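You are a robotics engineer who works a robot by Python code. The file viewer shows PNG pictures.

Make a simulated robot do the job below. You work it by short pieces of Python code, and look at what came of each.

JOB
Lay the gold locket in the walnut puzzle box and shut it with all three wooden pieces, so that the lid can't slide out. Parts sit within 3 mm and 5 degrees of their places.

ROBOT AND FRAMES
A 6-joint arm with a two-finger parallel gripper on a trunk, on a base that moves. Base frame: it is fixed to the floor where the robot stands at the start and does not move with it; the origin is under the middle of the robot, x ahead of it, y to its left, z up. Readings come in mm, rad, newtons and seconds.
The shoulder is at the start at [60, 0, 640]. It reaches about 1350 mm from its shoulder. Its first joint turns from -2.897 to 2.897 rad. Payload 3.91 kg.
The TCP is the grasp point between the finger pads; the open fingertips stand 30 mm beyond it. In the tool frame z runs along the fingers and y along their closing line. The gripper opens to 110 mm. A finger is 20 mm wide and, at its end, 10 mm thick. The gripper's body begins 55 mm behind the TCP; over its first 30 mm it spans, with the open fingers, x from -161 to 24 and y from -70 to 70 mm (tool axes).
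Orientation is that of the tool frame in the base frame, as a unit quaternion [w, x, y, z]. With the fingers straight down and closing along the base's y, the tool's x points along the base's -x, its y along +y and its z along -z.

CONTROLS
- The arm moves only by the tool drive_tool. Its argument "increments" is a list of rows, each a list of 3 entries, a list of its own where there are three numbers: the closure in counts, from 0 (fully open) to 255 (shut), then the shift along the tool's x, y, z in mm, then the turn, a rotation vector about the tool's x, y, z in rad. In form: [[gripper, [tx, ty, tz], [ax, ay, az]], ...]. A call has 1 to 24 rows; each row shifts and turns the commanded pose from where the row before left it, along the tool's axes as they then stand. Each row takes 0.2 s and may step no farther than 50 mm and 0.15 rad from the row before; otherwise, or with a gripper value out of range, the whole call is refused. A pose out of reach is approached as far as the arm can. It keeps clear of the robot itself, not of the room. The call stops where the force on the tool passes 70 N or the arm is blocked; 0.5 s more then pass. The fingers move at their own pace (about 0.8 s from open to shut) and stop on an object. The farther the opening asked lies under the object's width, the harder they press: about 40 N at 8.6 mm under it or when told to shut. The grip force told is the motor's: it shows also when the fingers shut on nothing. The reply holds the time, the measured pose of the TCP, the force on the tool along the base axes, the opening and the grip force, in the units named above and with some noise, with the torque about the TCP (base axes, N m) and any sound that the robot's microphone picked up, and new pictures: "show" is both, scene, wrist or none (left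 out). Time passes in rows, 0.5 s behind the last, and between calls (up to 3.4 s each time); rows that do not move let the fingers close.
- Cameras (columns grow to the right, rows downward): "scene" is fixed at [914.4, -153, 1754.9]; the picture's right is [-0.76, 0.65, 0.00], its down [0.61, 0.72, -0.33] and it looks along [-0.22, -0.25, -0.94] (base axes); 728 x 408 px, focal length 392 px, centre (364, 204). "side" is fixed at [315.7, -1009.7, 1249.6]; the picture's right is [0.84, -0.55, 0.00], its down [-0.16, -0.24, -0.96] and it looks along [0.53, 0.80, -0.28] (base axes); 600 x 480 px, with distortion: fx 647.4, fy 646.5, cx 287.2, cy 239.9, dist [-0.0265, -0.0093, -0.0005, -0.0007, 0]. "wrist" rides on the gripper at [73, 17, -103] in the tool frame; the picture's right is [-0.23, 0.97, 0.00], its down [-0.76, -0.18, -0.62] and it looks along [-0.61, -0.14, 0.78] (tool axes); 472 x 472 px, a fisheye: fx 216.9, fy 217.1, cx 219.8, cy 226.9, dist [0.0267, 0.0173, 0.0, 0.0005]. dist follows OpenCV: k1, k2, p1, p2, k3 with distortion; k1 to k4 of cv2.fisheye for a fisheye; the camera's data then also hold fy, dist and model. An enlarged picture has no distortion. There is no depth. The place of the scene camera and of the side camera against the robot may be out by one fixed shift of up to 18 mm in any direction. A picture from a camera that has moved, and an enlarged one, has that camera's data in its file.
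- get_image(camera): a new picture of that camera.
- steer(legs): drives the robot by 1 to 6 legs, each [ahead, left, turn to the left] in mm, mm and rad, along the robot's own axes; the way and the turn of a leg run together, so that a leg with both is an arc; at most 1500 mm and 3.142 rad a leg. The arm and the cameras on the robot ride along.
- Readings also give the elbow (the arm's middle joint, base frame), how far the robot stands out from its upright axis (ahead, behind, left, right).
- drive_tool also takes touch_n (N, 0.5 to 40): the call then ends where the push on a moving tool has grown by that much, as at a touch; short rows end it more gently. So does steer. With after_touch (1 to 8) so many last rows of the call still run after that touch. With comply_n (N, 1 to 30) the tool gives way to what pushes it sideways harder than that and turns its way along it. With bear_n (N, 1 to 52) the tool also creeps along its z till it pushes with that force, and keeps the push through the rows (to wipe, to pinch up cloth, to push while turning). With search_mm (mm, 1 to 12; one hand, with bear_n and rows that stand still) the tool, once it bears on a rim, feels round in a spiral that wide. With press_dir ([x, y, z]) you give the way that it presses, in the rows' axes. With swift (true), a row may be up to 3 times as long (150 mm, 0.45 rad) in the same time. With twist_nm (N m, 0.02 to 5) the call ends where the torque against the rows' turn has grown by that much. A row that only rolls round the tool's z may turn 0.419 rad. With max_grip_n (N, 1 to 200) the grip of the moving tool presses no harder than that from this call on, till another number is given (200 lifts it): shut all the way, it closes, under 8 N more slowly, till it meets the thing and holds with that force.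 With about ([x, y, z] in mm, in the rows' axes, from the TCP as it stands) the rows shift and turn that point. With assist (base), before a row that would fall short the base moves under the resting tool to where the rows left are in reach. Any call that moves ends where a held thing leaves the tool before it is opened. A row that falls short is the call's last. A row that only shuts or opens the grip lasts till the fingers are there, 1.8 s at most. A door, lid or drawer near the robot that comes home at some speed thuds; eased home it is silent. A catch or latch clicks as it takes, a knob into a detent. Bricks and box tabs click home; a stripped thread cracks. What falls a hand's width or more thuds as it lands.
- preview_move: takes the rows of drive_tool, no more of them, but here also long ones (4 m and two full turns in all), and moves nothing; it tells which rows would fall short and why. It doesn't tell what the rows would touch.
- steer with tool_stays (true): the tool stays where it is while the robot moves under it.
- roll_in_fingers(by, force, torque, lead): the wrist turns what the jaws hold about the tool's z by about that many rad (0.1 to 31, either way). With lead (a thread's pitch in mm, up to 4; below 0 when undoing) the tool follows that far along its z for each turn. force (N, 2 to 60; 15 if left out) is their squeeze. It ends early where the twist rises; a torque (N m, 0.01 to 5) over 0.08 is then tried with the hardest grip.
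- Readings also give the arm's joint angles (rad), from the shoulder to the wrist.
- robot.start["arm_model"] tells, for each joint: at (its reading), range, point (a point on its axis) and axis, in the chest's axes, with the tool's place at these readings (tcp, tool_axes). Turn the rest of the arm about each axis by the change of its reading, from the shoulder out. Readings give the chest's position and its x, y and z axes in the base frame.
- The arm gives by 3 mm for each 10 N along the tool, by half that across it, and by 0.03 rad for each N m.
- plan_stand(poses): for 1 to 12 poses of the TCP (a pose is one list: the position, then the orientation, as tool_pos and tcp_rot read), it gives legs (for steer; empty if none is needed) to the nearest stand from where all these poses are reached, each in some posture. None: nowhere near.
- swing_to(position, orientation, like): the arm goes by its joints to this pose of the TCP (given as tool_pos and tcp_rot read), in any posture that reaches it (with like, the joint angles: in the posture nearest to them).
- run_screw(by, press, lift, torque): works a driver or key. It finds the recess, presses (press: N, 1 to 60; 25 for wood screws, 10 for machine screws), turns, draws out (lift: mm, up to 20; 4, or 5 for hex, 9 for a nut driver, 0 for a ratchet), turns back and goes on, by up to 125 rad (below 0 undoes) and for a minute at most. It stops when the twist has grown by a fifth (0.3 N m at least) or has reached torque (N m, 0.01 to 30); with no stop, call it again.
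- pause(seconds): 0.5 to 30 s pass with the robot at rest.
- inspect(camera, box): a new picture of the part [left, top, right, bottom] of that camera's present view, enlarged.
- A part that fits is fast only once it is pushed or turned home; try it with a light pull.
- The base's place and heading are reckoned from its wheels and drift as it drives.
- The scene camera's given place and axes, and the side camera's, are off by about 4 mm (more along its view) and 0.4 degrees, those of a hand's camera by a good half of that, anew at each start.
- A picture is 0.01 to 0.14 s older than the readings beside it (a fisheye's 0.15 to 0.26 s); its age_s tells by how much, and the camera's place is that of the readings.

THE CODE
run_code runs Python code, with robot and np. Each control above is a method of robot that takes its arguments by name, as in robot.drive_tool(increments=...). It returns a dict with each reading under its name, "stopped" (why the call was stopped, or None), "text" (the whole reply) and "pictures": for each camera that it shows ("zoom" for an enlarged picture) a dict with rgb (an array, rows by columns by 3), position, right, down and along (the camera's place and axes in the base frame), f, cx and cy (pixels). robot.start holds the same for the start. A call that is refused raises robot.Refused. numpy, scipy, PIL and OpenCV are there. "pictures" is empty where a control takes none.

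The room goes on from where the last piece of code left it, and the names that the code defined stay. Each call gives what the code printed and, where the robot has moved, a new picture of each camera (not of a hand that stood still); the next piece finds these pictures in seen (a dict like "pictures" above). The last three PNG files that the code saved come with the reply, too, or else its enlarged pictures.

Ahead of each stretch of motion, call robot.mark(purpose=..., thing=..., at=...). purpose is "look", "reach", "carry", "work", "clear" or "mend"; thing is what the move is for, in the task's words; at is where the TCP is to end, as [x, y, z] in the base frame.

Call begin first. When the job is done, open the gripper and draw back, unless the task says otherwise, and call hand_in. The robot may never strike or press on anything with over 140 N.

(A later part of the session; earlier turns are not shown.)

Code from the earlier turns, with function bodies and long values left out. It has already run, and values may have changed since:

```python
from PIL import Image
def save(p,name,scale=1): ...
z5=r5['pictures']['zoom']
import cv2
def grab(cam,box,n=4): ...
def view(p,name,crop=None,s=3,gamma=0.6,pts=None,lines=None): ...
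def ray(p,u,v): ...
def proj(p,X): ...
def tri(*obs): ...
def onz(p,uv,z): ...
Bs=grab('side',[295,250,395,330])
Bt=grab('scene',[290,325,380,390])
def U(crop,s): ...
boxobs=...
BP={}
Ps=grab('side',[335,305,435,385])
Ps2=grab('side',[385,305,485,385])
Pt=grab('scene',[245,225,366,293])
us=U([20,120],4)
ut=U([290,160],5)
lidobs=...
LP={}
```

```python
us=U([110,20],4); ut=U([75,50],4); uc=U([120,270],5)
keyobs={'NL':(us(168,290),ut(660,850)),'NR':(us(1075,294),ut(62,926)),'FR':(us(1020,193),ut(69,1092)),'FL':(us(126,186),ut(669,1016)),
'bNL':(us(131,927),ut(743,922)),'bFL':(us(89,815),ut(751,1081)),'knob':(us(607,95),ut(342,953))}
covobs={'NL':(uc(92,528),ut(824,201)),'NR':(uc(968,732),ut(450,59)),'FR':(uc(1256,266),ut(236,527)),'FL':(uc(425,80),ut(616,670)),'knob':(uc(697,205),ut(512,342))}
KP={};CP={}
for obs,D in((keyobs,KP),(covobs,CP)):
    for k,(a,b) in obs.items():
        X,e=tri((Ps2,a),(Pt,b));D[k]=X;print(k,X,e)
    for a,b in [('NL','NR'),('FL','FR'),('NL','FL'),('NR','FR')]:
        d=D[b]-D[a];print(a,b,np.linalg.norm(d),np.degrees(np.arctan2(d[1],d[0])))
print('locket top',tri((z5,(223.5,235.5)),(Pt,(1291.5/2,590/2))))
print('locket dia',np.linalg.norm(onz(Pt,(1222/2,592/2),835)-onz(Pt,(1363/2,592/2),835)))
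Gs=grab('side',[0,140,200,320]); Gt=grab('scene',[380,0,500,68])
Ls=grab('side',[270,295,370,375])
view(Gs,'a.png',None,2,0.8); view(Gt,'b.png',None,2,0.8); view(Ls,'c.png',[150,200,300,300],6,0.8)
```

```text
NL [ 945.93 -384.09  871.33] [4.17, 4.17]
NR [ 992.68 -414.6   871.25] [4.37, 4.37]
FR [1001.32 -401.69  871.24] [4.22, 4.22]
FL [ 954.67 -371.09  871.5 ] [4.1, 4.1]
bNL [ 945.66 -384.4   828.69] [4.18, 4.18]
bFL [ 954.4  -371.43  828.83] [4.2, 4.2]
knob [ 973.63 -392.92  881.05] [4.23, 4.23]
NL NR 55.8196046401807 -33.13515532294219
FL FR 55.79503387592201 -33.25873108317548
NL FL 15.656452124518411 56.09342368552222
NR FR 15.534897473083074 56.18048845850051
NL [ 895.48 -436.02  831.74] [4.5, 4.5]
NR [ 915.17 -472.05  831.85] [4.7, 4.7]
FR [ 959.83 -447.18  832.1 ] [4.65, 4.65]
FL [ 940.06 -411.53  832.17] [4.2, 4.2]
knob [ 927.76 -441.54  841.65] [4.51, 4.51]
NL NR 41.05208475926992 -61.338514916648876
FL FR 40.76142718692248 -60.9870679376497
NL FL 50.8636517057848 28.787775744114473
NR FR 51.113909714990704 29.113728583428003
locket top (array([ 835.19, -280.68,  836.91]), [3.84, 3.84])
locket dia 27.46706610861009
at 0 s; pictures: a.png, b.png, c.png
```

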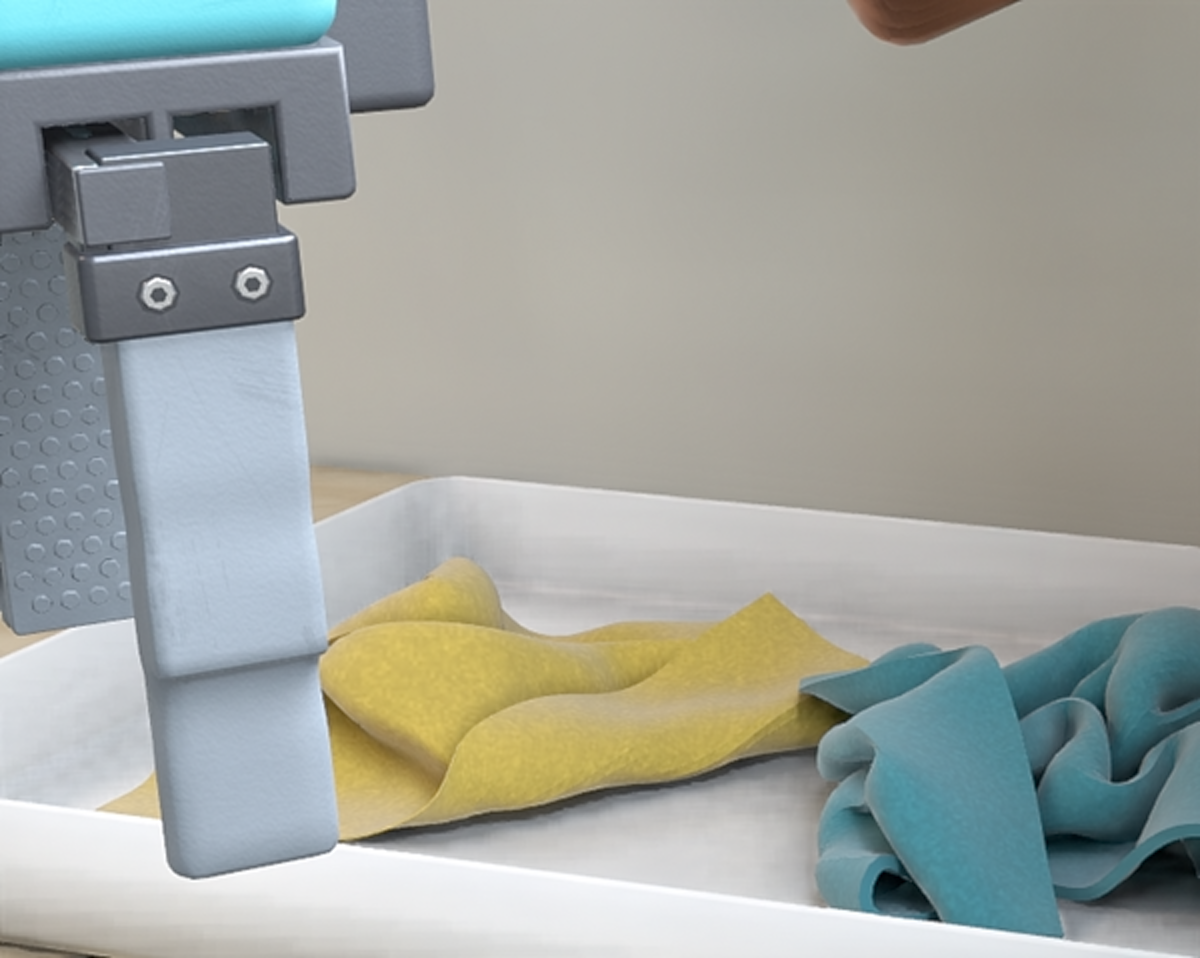

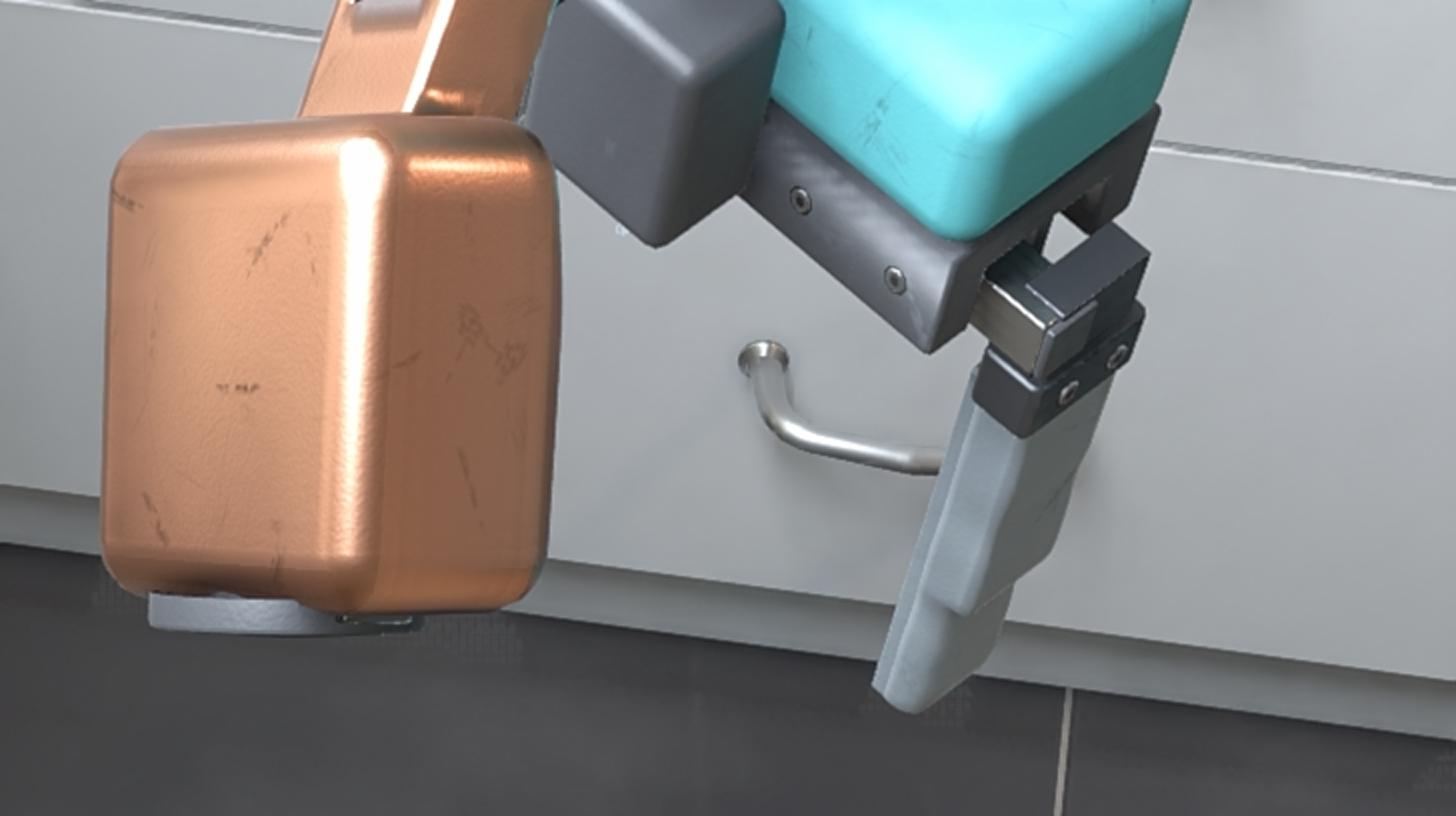

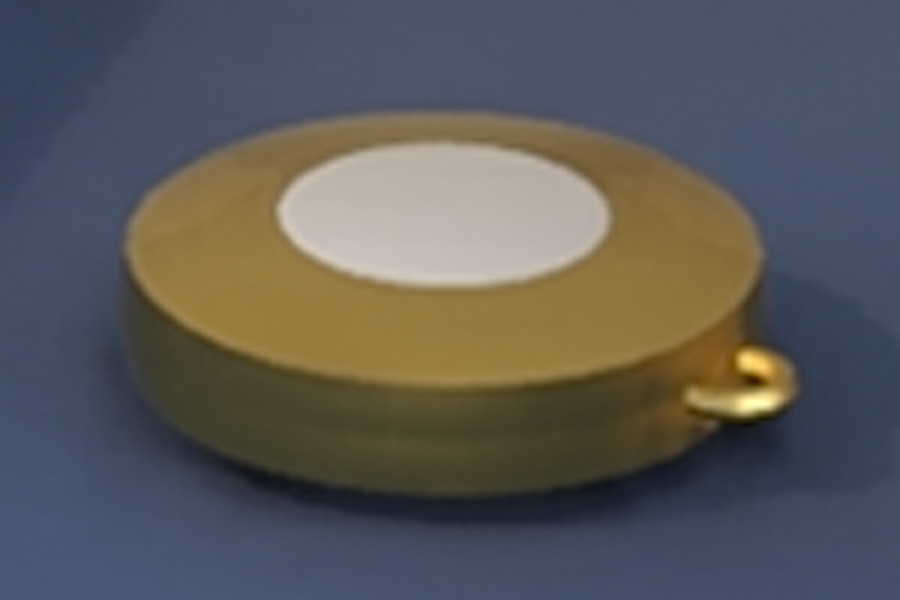

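```python
S0=grab('side',[0,0,600,480],2); T0=grab('scene',[0,0,728,408],2)
Sx=grab('side',[400,180,600,340],2); Tx=grab('scene',[130,200,330,312],2)
view(Sx,'a.png',None,2,0.8); view(Tx,'b.png',None,2,0.8); view(S0,'c.png',None,2,0.8)
C=np.mean([BP[k] for k in('NL','NR','FL','FR')],0); th=np.radians(-43.85)
u=np.array([np.cos(th),np.sin(th),0]); v=np.array([-np.sin(th),np.cos(th),0])
def B(X): d=X-C; return np.array([d@u,d@v,d[2]])
print(C)
for k in BP: print(k,B(BP[k]))
# same-view offsets
us=U([100,90],4); ut=U([210,60],4)
off=np.mean([onz(Bt,boxobs[k][1],869)-BP[k] for k in('NL','NR','FL','FR')],0); print(off)
def onplane(p,uv,P0,n):
    o,d=ray(p,*uv); return o+d*((P0-o)@n)/(d@n)
for q in [(1092,459),(1085,592),(1077,787),(1067,1022),(94,390),(88,715)]: print('wall',B(onplane(Bs,us(*q),BP['NR'],v)))
for q,z in [((343,243),858),((929,279),858),((896,790),858),((300,755),858),((413,280),843),((874,312),843),((846,738),843),((380,710),843),((130,345),858.5),((102,630),858.5),((197,393),858.5),((180,596),858.5),((200,375),857),((178,612),857)]: print(q,B(onz(Bt,ut(*q),z)-off))
```

```text
[ 977.2  -170.72  869.01]
NL [-35.84 -31.79  -0.02]
NR [ 35.61 -31.55  -0.29]
FL [-35.51  31.61   0.31]
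FR [35.74 31.72  0.01]
iFL [-30.46  22.32   0.07]
iNL [-30.57 -22.44  -0.02]
tenN [ 43.47 -13.27 -11.9 ]
tenF [ 43.6   13.29 -11.84]
pocFR [26.68 21.41 -9.65]
pocFL [-26.73  21.71  -9.62]
[ 2.56 -1.89 -0.01]
wall [ 32.34 -31.55  -0.78]
wall [ 32.15 -31.55 -10.84]
wall [ 32.03 -31.55 -25.69]
wall [ 31.86 -31.55 -43.73]
wall [-39.04 -31.55  -0.37]
wall [-39.16 -31.55 -25.29]
(343, 243) [ 24.79 -20.75 -11.  ]
(929, 279) [-25.59 -20.65 -11.  ]
(896, 790) [-25.63  19.93 -11.  ]
(300, 755) [ 24.77  20.   -11.  ]
(413, 280) [ 19.86 -17.89 -26.  ]
(874, 312) [-20.41 -17.52 -26.  ]
(846, 738) [-20.47  16.9  -26.  ]
(380, 710) [ 19.67  16.9  -26.  ]
(130, 345) [ 42.17 -11.56 -10.5 ]
(102, 630) [ 42.35  11.13 -10.5 ]
(197, 393) [ 36.09  -8.05 -10.5 ]
(180, 596) [ 36.01   8.09 -10.5 ]
(200, 375) [ 36.14  -9.47 -12.  ]
(178, 612) [ 36.23   9.43 -12.  ]
at 0 s; pictures: a.png, b.png, c.png
```

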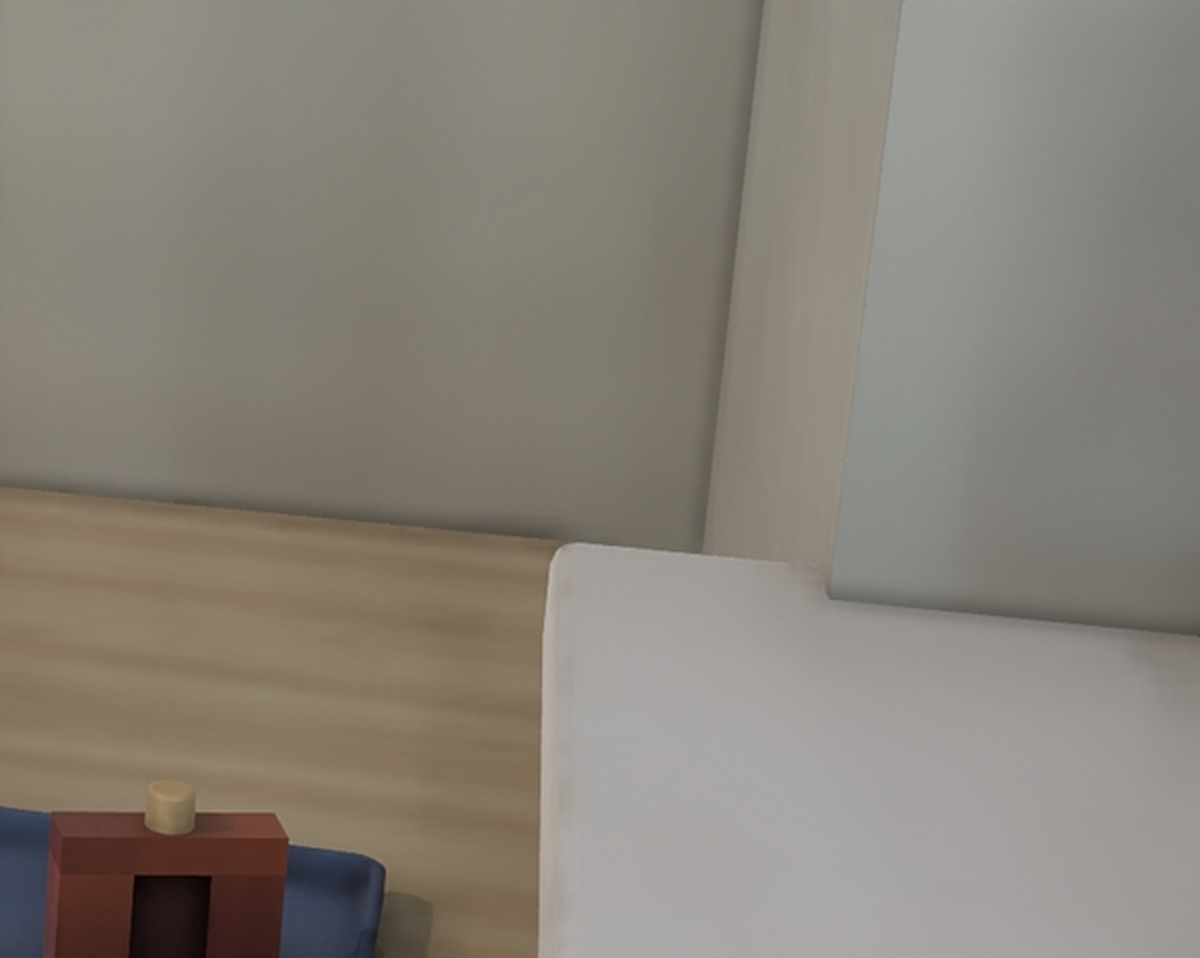

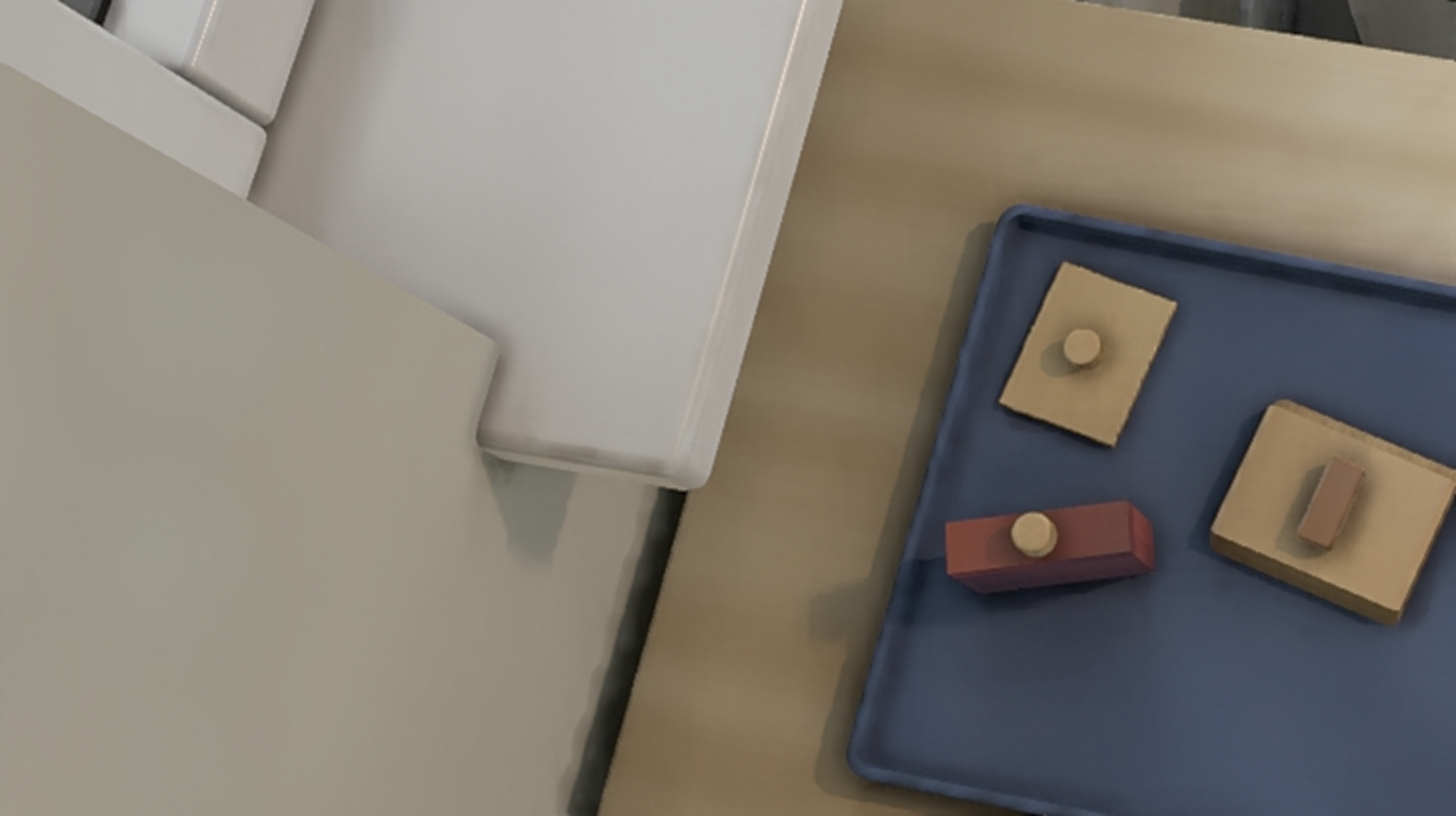

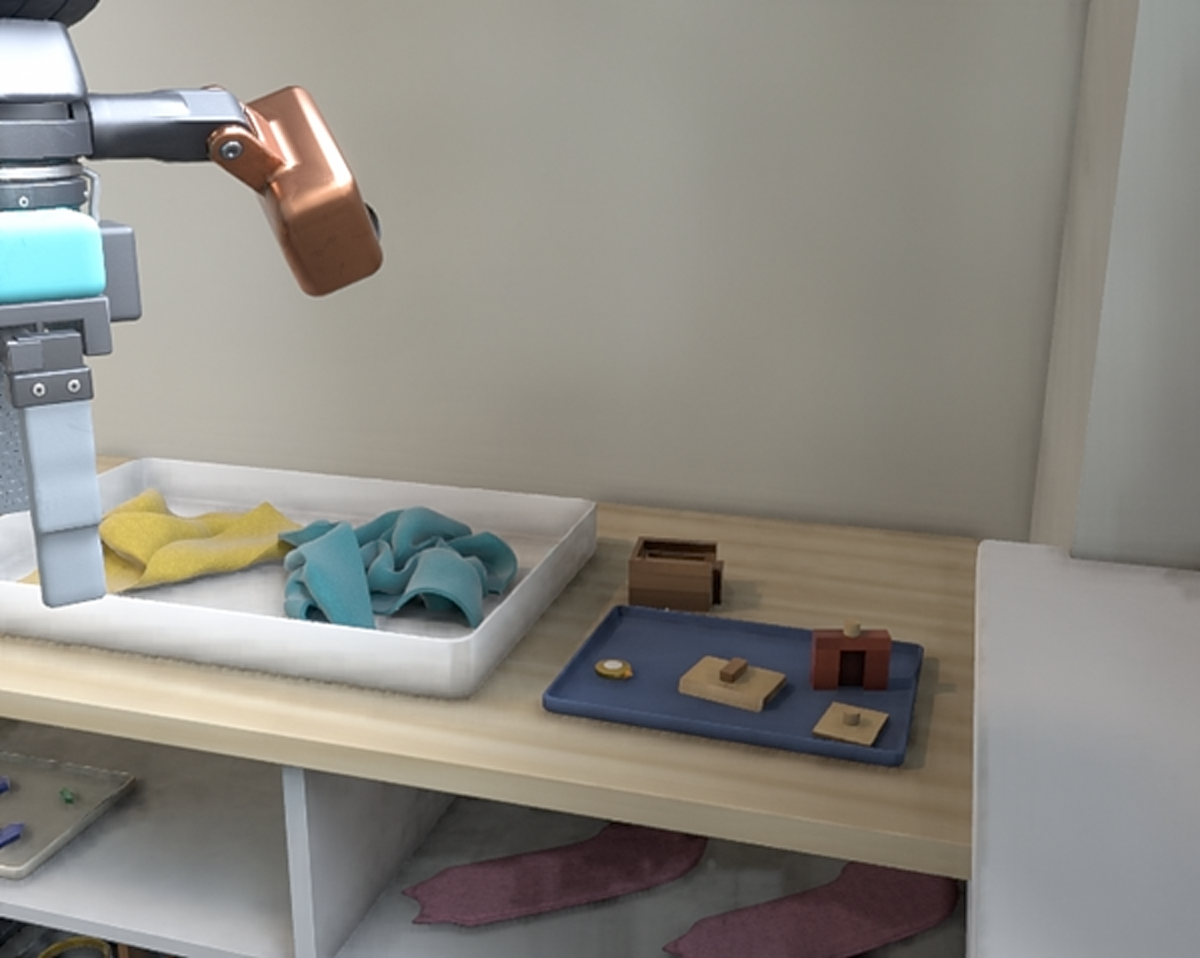

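```python
h=U([0,0],2)
sill,e=tri((Sx,h(560,545)),(Tx,h(685,468)));print('sill corner',sill,e)
w1,e=tri((Sx,h(830,597)),(Tx,h(497,345)));print('wall/reveal',w1,e)
print('sill edge',onz(Tx,h(807,0),sill[2]),onz(Sx,h(540,950),sill[2]),onz(S0,h(970,950),sill[2]))
print('back wall',onz(S0,h(600,502),825),onz(S0,h(975,537),825))
print('counter front',onz(S0,h(0,692),825),onz(S0,h(965,843),825))
print('bigtray corner',tri((S0,h(470,640)),(T0,(398,250))))
print('bluetray corner',tri((S0,h(903,752)),(T0,(269,229))))
d=onz(Tx,h(807,0),sill[2])-onz(Tx,h(685,468),sill[2]);d/=np.linalg.norm(d);n=np.array([d[1],-d[0],0]);print(np.degrees(np.arctan2(d[1],d[0])),n)
for k,X in [('cover',CP['knob']),('key',KP['knob']),('box',C)]: print(k,(X-sill)@n,(X-sill)@d,(X-w1)@n)
# gripper body profile from side view, in plane y=-503.8
for q in [(320,295),(383,262),(300,86),(140,320),(135,225),(110,352),(90,95),(85,60),(100,0)]: print(q,onplane(S0,h(*q),np.array([0,-503.8,0]),np.array([0,1,0]))-np.array([394.8,-503.8,1093.2]))
for q in [(170,880),(338,850),(165,680),(327,652),(157,293),(252,283)]: print(q,onplane(Gs,h(*q),np.array([0,-503.8-65,0]),np.array([0,1,0]))-np.array([394.8,-503.8,1093.2]))
```

```text
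sill corner [1033.35 -452.74  950.64] [2.85, 2.85]
wall/reveal [1052.68 -514.67  953.28] [4.68, 4.68]
sill edge [ 928.47 -548.94  950.64] [ 846.97 -598.99  950.64] [ 657.16 -755.14  950.64]
back wall [1078.87   99.7   825.  ] [1331.21 -207.79  825.  ]
counter front [434.14 -44.28 825.  ] [ 878.17 -579.14  825.  ]
bigtray corner (array([ 725.19, -251.19,  872.89]), [1.79, 1.79])
bluetray corner (array([ 918.97, -496.  ,  836.13]), [3.53, 3.53])
-138.69728410594593 [-0.66  0.75  0.  ]
cover 78.10837286251841 71.93218998959519 137.3922434027794
key 84.35696766082675 5.378704838186822 143.64083820108775
box 248.9247417285559 -143.95740787072378 308.20861226881686
(320, 295) [125.5   0.   78.8]
(383, 262) [154.99   0.    90.63]
(300, 86) [122.03   0.   162.71]
(140, 320) [50.63  0.   75.  ]
(135, 225) [ 52.21   0.   111.42]
(110, 352) [38.11  0.   63.66]
(90, 95) [ 40.53   0.   159.02]
(85, 60) [ 40.04   0.   171.23]
(100, 0) [ 47.46   0.   192.04]
(170, 880) [ -7.77 -65.   -10.49]
(338, 850) [ 13.11 -65.   -10.95]
(165, 680) [ -5.39 -65.    16.13]
(327, 652) [ 14.47 -65.    16.22]
(157, 293) [ -0.79 -65.    65.52]
(252, 283) [ 10.41 -65.    65.44]
at 0 s; pictures: none, as the robot has not moved
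```

```python
from scipy.spatial.transform import Rotation as Rot, Slerp
R0=np.array([[-1,0,0],[0,1,0],[0,0,-1.]])
def Rz(deg): return Rot.from_euler('z',deg,degrees=True).as_matrix()
def Rpsi(deg): return Rz(deg)@R0
def q2R(q): return Rot.from_quat([q[1],q[2],q[3],q[0]]).as_matrix()
def cnt(gap): return int(round(np.clip(255*(1-gap/110),0,255)))
cmd={'p':np.array(robot.start['tool_pos'],float),'R':q2R(robot.start['tcp_rot']),'g':0}
def plan(wps,n=None,g=None,gspan=(0,1),blend=25,vmax=42,wmax=0.13,ramp=0.3):
    """wps: list of (p,R or None); smooth rows through them with rounded corners"""
    P=[cmd['p']];Rs=[cmd['R']]
    for p,R in wps: P.append(np.array(p,float));Rs.append(Rs[-1] if R is None else R)
    rv=[np.zeros(3)]
    for a,b in zip(Rs[:-1],Rs[1:]): rv.append(rv[-1]+Rot.from_matrix(b@a.T).as_rotvec())
    k=vmax/wmax
    Q=np.hstack([np.array(P),np.array(rv)*k])
    L=lambda d:np.maximum(np.linalg.norm(d[...,:3],axis=-1),np.linalg.norm(d[...,3:],axis=-1))
    pts=[Q[0]]
    for i in range(1,len(Q)-1):
        a,b=Q[i-1]-Q[i],Q[i+1]-Q[i]
        A=Q[i]+a*min(0.5,blend/L(a));Bq=Q[i]+b*min(0.5,blend/L(b))
        for t in np.linspace(0,1,12): pts.append((1-t)**2*A+2*t*(1-t)*Q[i]+t*t*Bq)
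    pts.append(Q[-1]);pts=np.array(pts)
    s=np.r_[0,np.cumsum(L(np.diff(pts,axis=0))+1e-9)]
    if n is None: n=int(min(24,max(3,np.ceil(s[-1]/(vmax*(1-ramp))))))
    tt=np.linspace(0,1,1001);vel=np.minimum(1,np.minimum(tt,1-tt)/ramp) if ramp>0 else np.ones(1001)
    cs=np.r_[0,np.cumsum((vel[1:]+vel[:-1])/2)];cs/=cs[-1]
    ss=np.interp(np.arange(1,n+1)/n,tt,cs)*s[-1]
    rows=[];p,R=cmd['p'],cmd['R'];g1=cmd['g'] if g is None else g
    for i,x in enumerate(ss):
        q=np.array([np.interp(x,s,pts[:,j]) for j in range(6)])
        p2=q[:3];R2=Rot.from_rotvec(q[3:]/k).as_matrix()@Rs[0] if i<n-1 else Rs[-1]
        f=np.clip(((i+1)/n-gspan[0])/max(1e-6,gspan[1]-gspan[0]),0,1)
        rows.append([int(round(cmd['g']+(g1-cmd['g'])*f)),[float(z) for z in R.T@(p2-p)],[float(z) for z in Rot.from_matrix(R.T@R2).as_rotvec()]])
        p,R=p2,R2
    return rows
log=[]
def run(rows,**kw):
    r=robot.drive_tool(increments=rows,**kw)
    for g,t,a in rows:
        cmd['p']=cmd['p']+cmd['R']@np.array(t);cmd['R']=cmd['R']@Rot.from_rotvec(a).as_matrix();cmd['g']=g
    log.append((dict(cmd),r))
    print(r['text']);print('cmd',cmd['p'],'meas-cmd',np.array(r['tool_pos'])-cmd['p'],'rot err deg',np.degrees(Rot.from_matrix(q2R(r['tcp_rot'])@cmd['R'].T).as_rotvec()))
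    return r
rows=plan([((835,-281,925),Rpsi(82))],g=cnt(46),gspan=(0.3,0.8))
print(len(rows),robot.preview_move(increments=rows)['text'])
print('ring',onz(Pt,(1225/2,560/2),833)-onz(Pt,(1293/2,593/2),833))
W0=grab('wrist',[60,110,400,330],2);print({k:v for k,v in W0.items() if k not in('rgb','f32')})
print({k:v for k,v in robot.start['pictures']['wrist'].items() if k!='rgb'})
view(W0,'a.png',None,2,0.8)
```

```text
18 every row is in reach
ring [  5.95 -13.59   0.  ]
{'position': array([ 322.5, -487.5, 1194.4]), 'right': array([ 0.23,  0.97, -0.  ]), 'down': array([ 0.76, -0.18,  0.62]), 'along': array([ 0.61, -0.14, -0.78]), 'f': 217.9, 'cx': 214.5, 'cy': 247.6, 'age_s': 0.235}
{'position': array([ 322.5, -487.5, 1194.4]), 'right': array([ 0.23,  0.97, -0.  ]), 'down': array([ 0.76, -0.18,  0.62]), 'along': array([ 0.61, -0.14, -0.78]), 'f': 216.9, 'cx': 219.8, 'cy': 226.9, 'fy': 217.1, 'dist': array([0.03, 0.02, 0.  , 0.  ]), 'model': 'fisheye', 'age_s': 0.235}
at 0 s; pictures: scene, wrist, side, a.png
```

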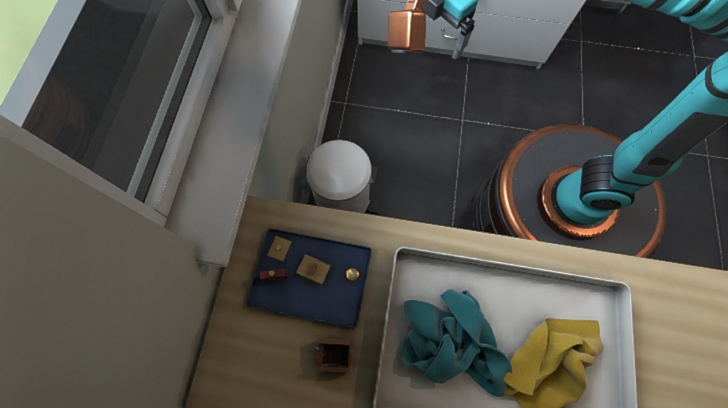

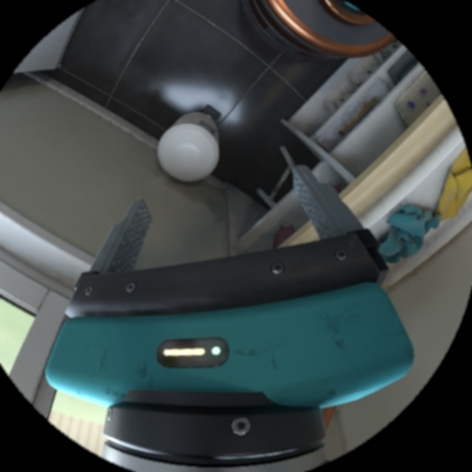

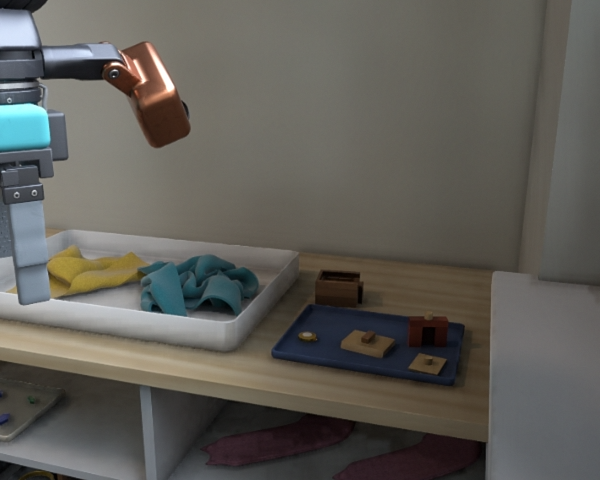

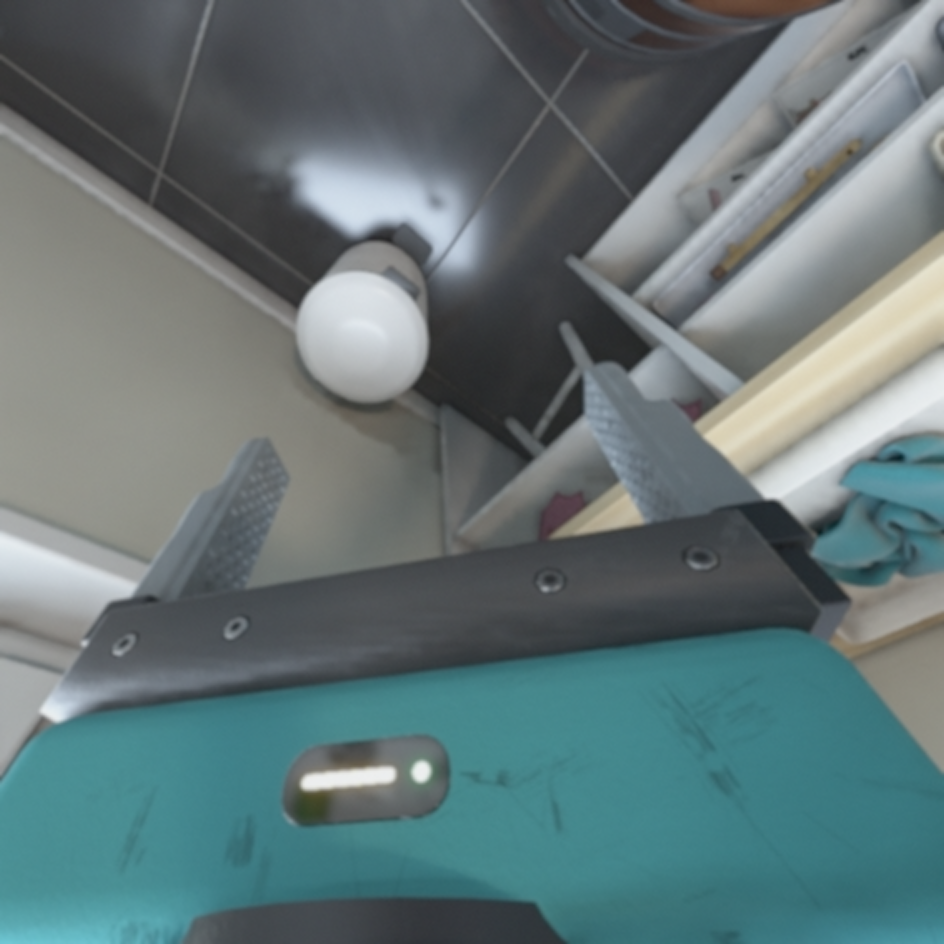

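```python
WL0=grab('wrist',[95,180,175,260],3); WR0=grab('wrist',[270,150,350,230],3); GF0=grab('side',[0,230,100,310],3)
def finger_lines(gap,z0=5):
    L=[]
    for s in(-1,1):
        yi,yo=s*gap/2,s*(gap/2+10)
        c=[(10,yi),(-10,yi),(-10,yo),(10,yo)]
        for i in range(4):
            L.append(((*c[i],30),(*c[(i+1)%4],30)));L.append(((*c[i],30),(*c[i],z0)))
    return np.array(L,float)
def tw(X,p,R): return np.array(X)@R.T+p
for p,n in((WL0,'a.png'),(WR0,'b.png'),(GF0,'c.png')):
    print({k:v for k,v in p.items() if k not in('rgb','f32')})
    view(p,n,None,2,0.8,lines=proj(p,tw(finger_lines(110),cmd['p'],cmd['R'])))
print(robot.get_image(camera='wrist').keys())
```

```text
{'position': array([ 322.5, -487.5, 1194.4]), 'right': array([ 0.23,  0.97, -0.  ]), 'down': array([ 0.76, -0.18,  0.62]), 'along': array([ 0.61, -0.14, -0.78]), 'f': 1070.6, 'cx': 695.9, 'cy': 274.9, 'age_s': 0.235}
{'position': array([ 322.5, -487.5, 1194.4]), 'right': array([ 0.23,  0.97, -0.  ]), 'down': array([ 0.76, -0.18,  0.62]), 'along': array([ 0.61, -0.14, -0.78]), 'f': 1006.8, 'cx': -237.3, 'cy': 437.1, 'age_s': 0.235}
{'position': array([  315.7, -1009.7,  1249.6]), 'right': array([ 0.84, -0.55,  0.  ]), 'down': array([-0.16, -0.24, -0.96]), 'along': array([ 0.53,  0.8 , -0.28]), 'f': 3841.5, 'cx': 1712.9, 'cy': 59.0, 'age_s': 0.092}
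dict_keys(['stopped', 'text', 'taken', 'pictures'])
at 0 s; pictures: a.png, b.png, c.png
```

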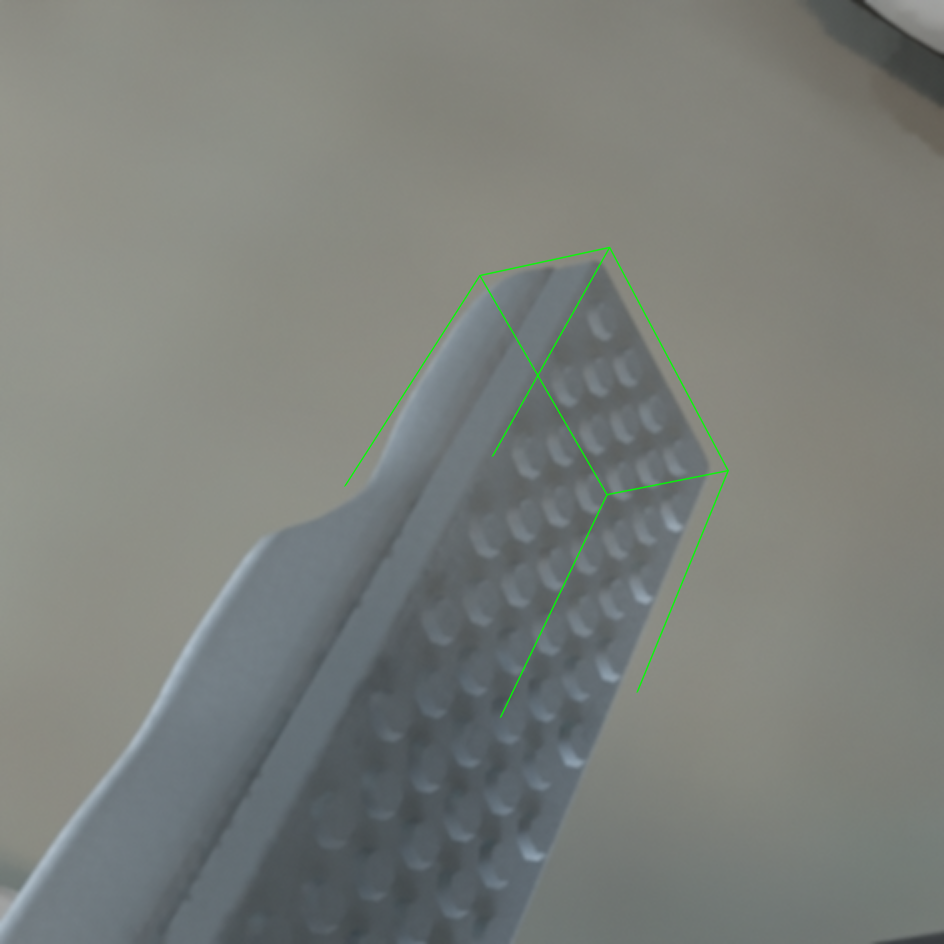

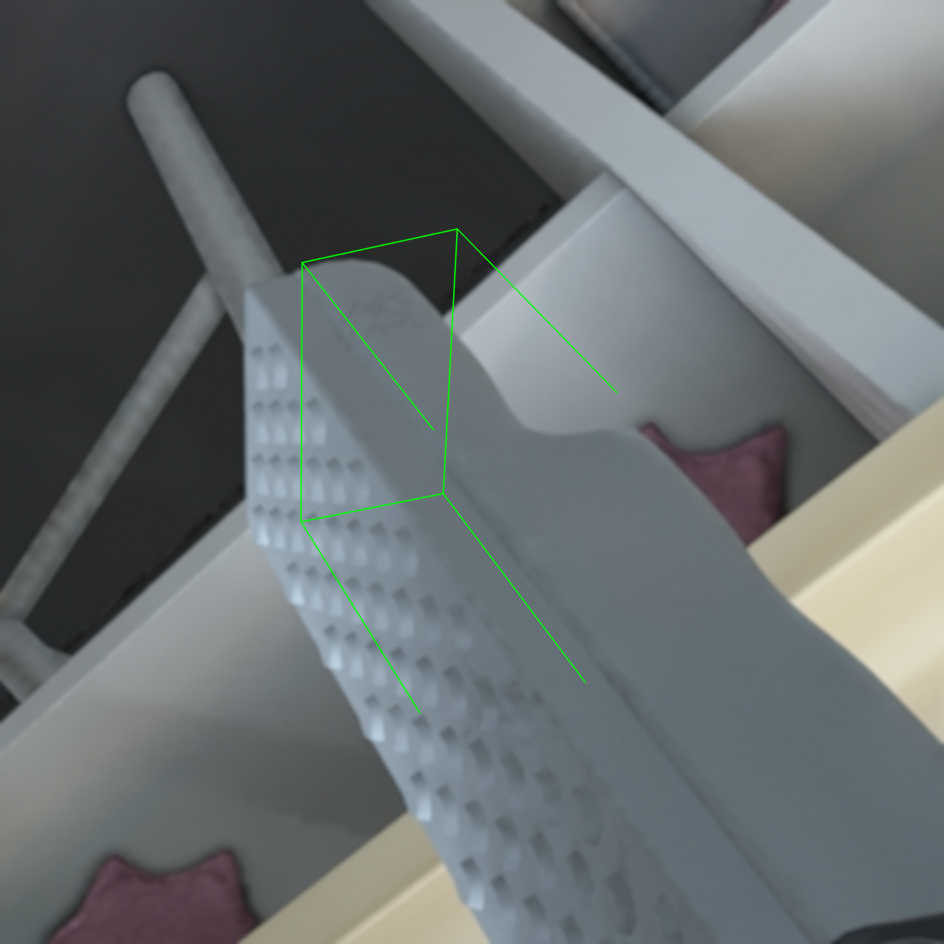

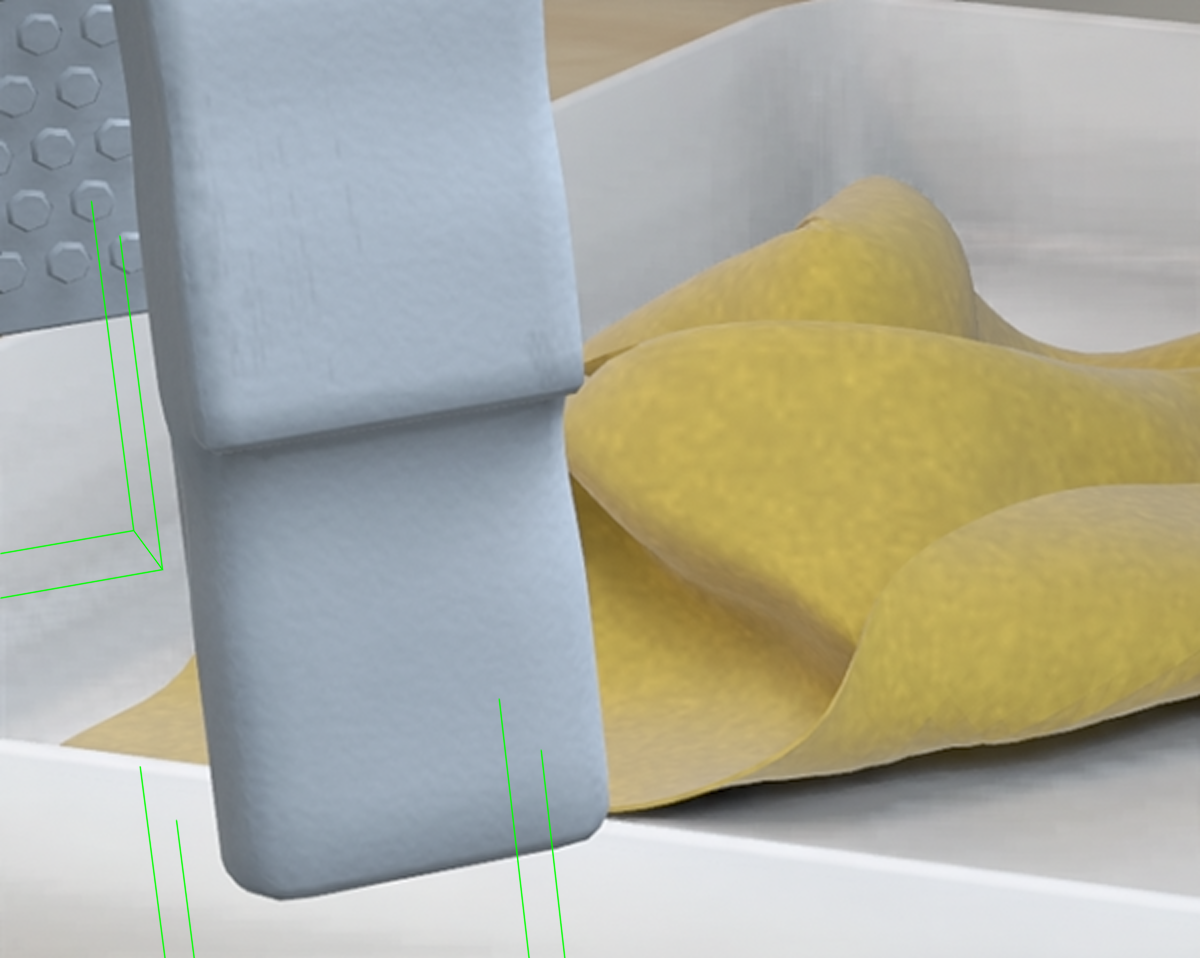

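```python
st0=dict(p=cmd['p'].copy(),R=cmd['R'].copy(),gap=110.0)
robot.mark(purpose='reach',thing='gold locket',at=[834,-281,842])
rows=plan([((833,-282,930),Rpsi(81)),((834,-281,895),None)],g=cnt(46),gspan=(0.3,0.8),blend=60)
r=run(rows)
```

```text
t: 5.2
tool_pos: [832.4, -280.3, 895.6]
tcp_rot: [-0.002, -0.647, 0.763, 0.0]
contact_force: [0.3, 0.4, -0.6]
torque: [-0.01, 0.01, 0.02]
finger_gap: 47.8
gripper_force: 0.0
joint angles: [0.347, 0.396, 0.0, 1.375, -0.003, 1.367, -1.754]
elbow: [315.2, -91.2, 1170.1]
joints allow a turn about the tool's z of: [4.712, -1.222]
robot x, y, heading: [0.6, 1.2, 0.009]
stands out: [892.0, 305.0, 305.0, 377.0]
chest position: [63.3, -0.5, 639.8]
chest axes: [[1.0, 0.0, -0.0047], [0.0, 1.0, 0.0013], [0.0047, -0.0013, 1.0]]
cmd [ 834. -281.  895.] meas-cmd [-1.6  0.7  0.6] rot err deg [-0.15  0.17 -0.41]
at 5 s; pictures: scene, wrist, side
```

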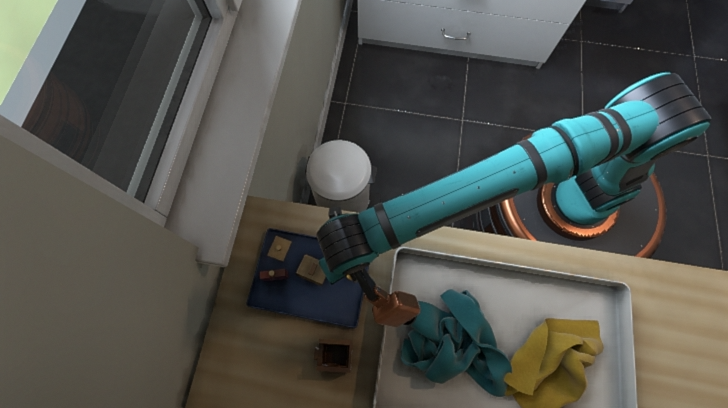

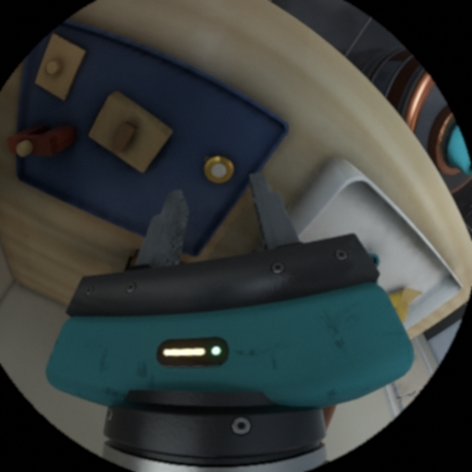

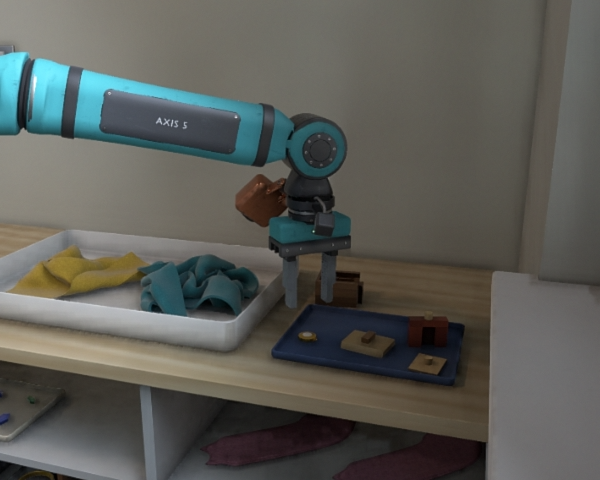

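```python
def state(r): return dict(p=np.array(r['tool_pos'],float),R=q2R(r['tcp_rot']),gap=r['finger_gap'],cp=cmd['p'].copy(),cR=cmd['R'].copy())
st1=state(r)
S1=grab('side',[260,232,360,312],3)
W1=grab('wrist',[160,130,280,250],3); W1b=grab('wrist',[80,80,180,180],3); W1c=grab('wrist',[5,25,145,165],3)
for p in (W1,W1b,W1c): print({k:v for k,v in p.items() if k not in('rgb','f32')})
def camintool(p,s): return s['R'].T@(p['position']-s['p']), s['R'].T@np.array([p['right'],p['down'],p['along']]).T
np.set_printoptions(precision=4)
print(camintool(W0,st0),camintool(W1,st1))
np.set_printoptions(precision=2)
view(S1,'a.png',[30,0,580,479],2.5,0.6); view(W1,'b.png',None,2.5,0.6); view(W1b,'c.png',None,2.5,0.6)
```

```text
{'position': array([ 804.8, -349.2,  998.2]), 'right': array([-0.92,  0.38,  0.  ]), 'down': array([0.3 , 0.72, 0.62]), 'along': array([ 0.24,  0.57, -0.78]), 'f': 781.4, 'cx': 235.1, 'cy': 383.6, 'age_s': 0.215}
{'position': array([ 804.8, -349.2,  998.2]), 'right': array([-0.92,  0.38,  0.  ]), 'down': array([0.3 , 0.72, 0.62]), 'along': array([ 0.24,  0.57, -0.78]), 'f': 675.5, 'cx': 595.5, 'cy': 621.3, 'age_s': 0.215}
{'position': array([ 804.8, -349.2,  998.2]), 'right': array([-0.92,  0.38,  0.  ]), 'down': array([0.3 , 0.72, 0.62]), 'along': array([ 0.24,  0.57, -0.78]), 'f': 256.4, 'cx': 549.6, 'cy': 549.6, 'age_s': 0.215}
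(array([  72.3,   16.3, -101.2]), array([[-0.2291, -0.7623, -0.6054],
       [ 0.9734, -0.1792, -0.1427],
       [ 0.0003, -0.622 ,  0.783 ]])) (array([  72.7968,   16.2334, -102.3368]), array([[-0.2262, -0.7623, -0.6064],
       [ 0.9741, -0.177 , -0.1409],
       [ 0.    , -0.6225,  0.7826]]))
at 5 s; pictures: a.png, b.png, c.png
```

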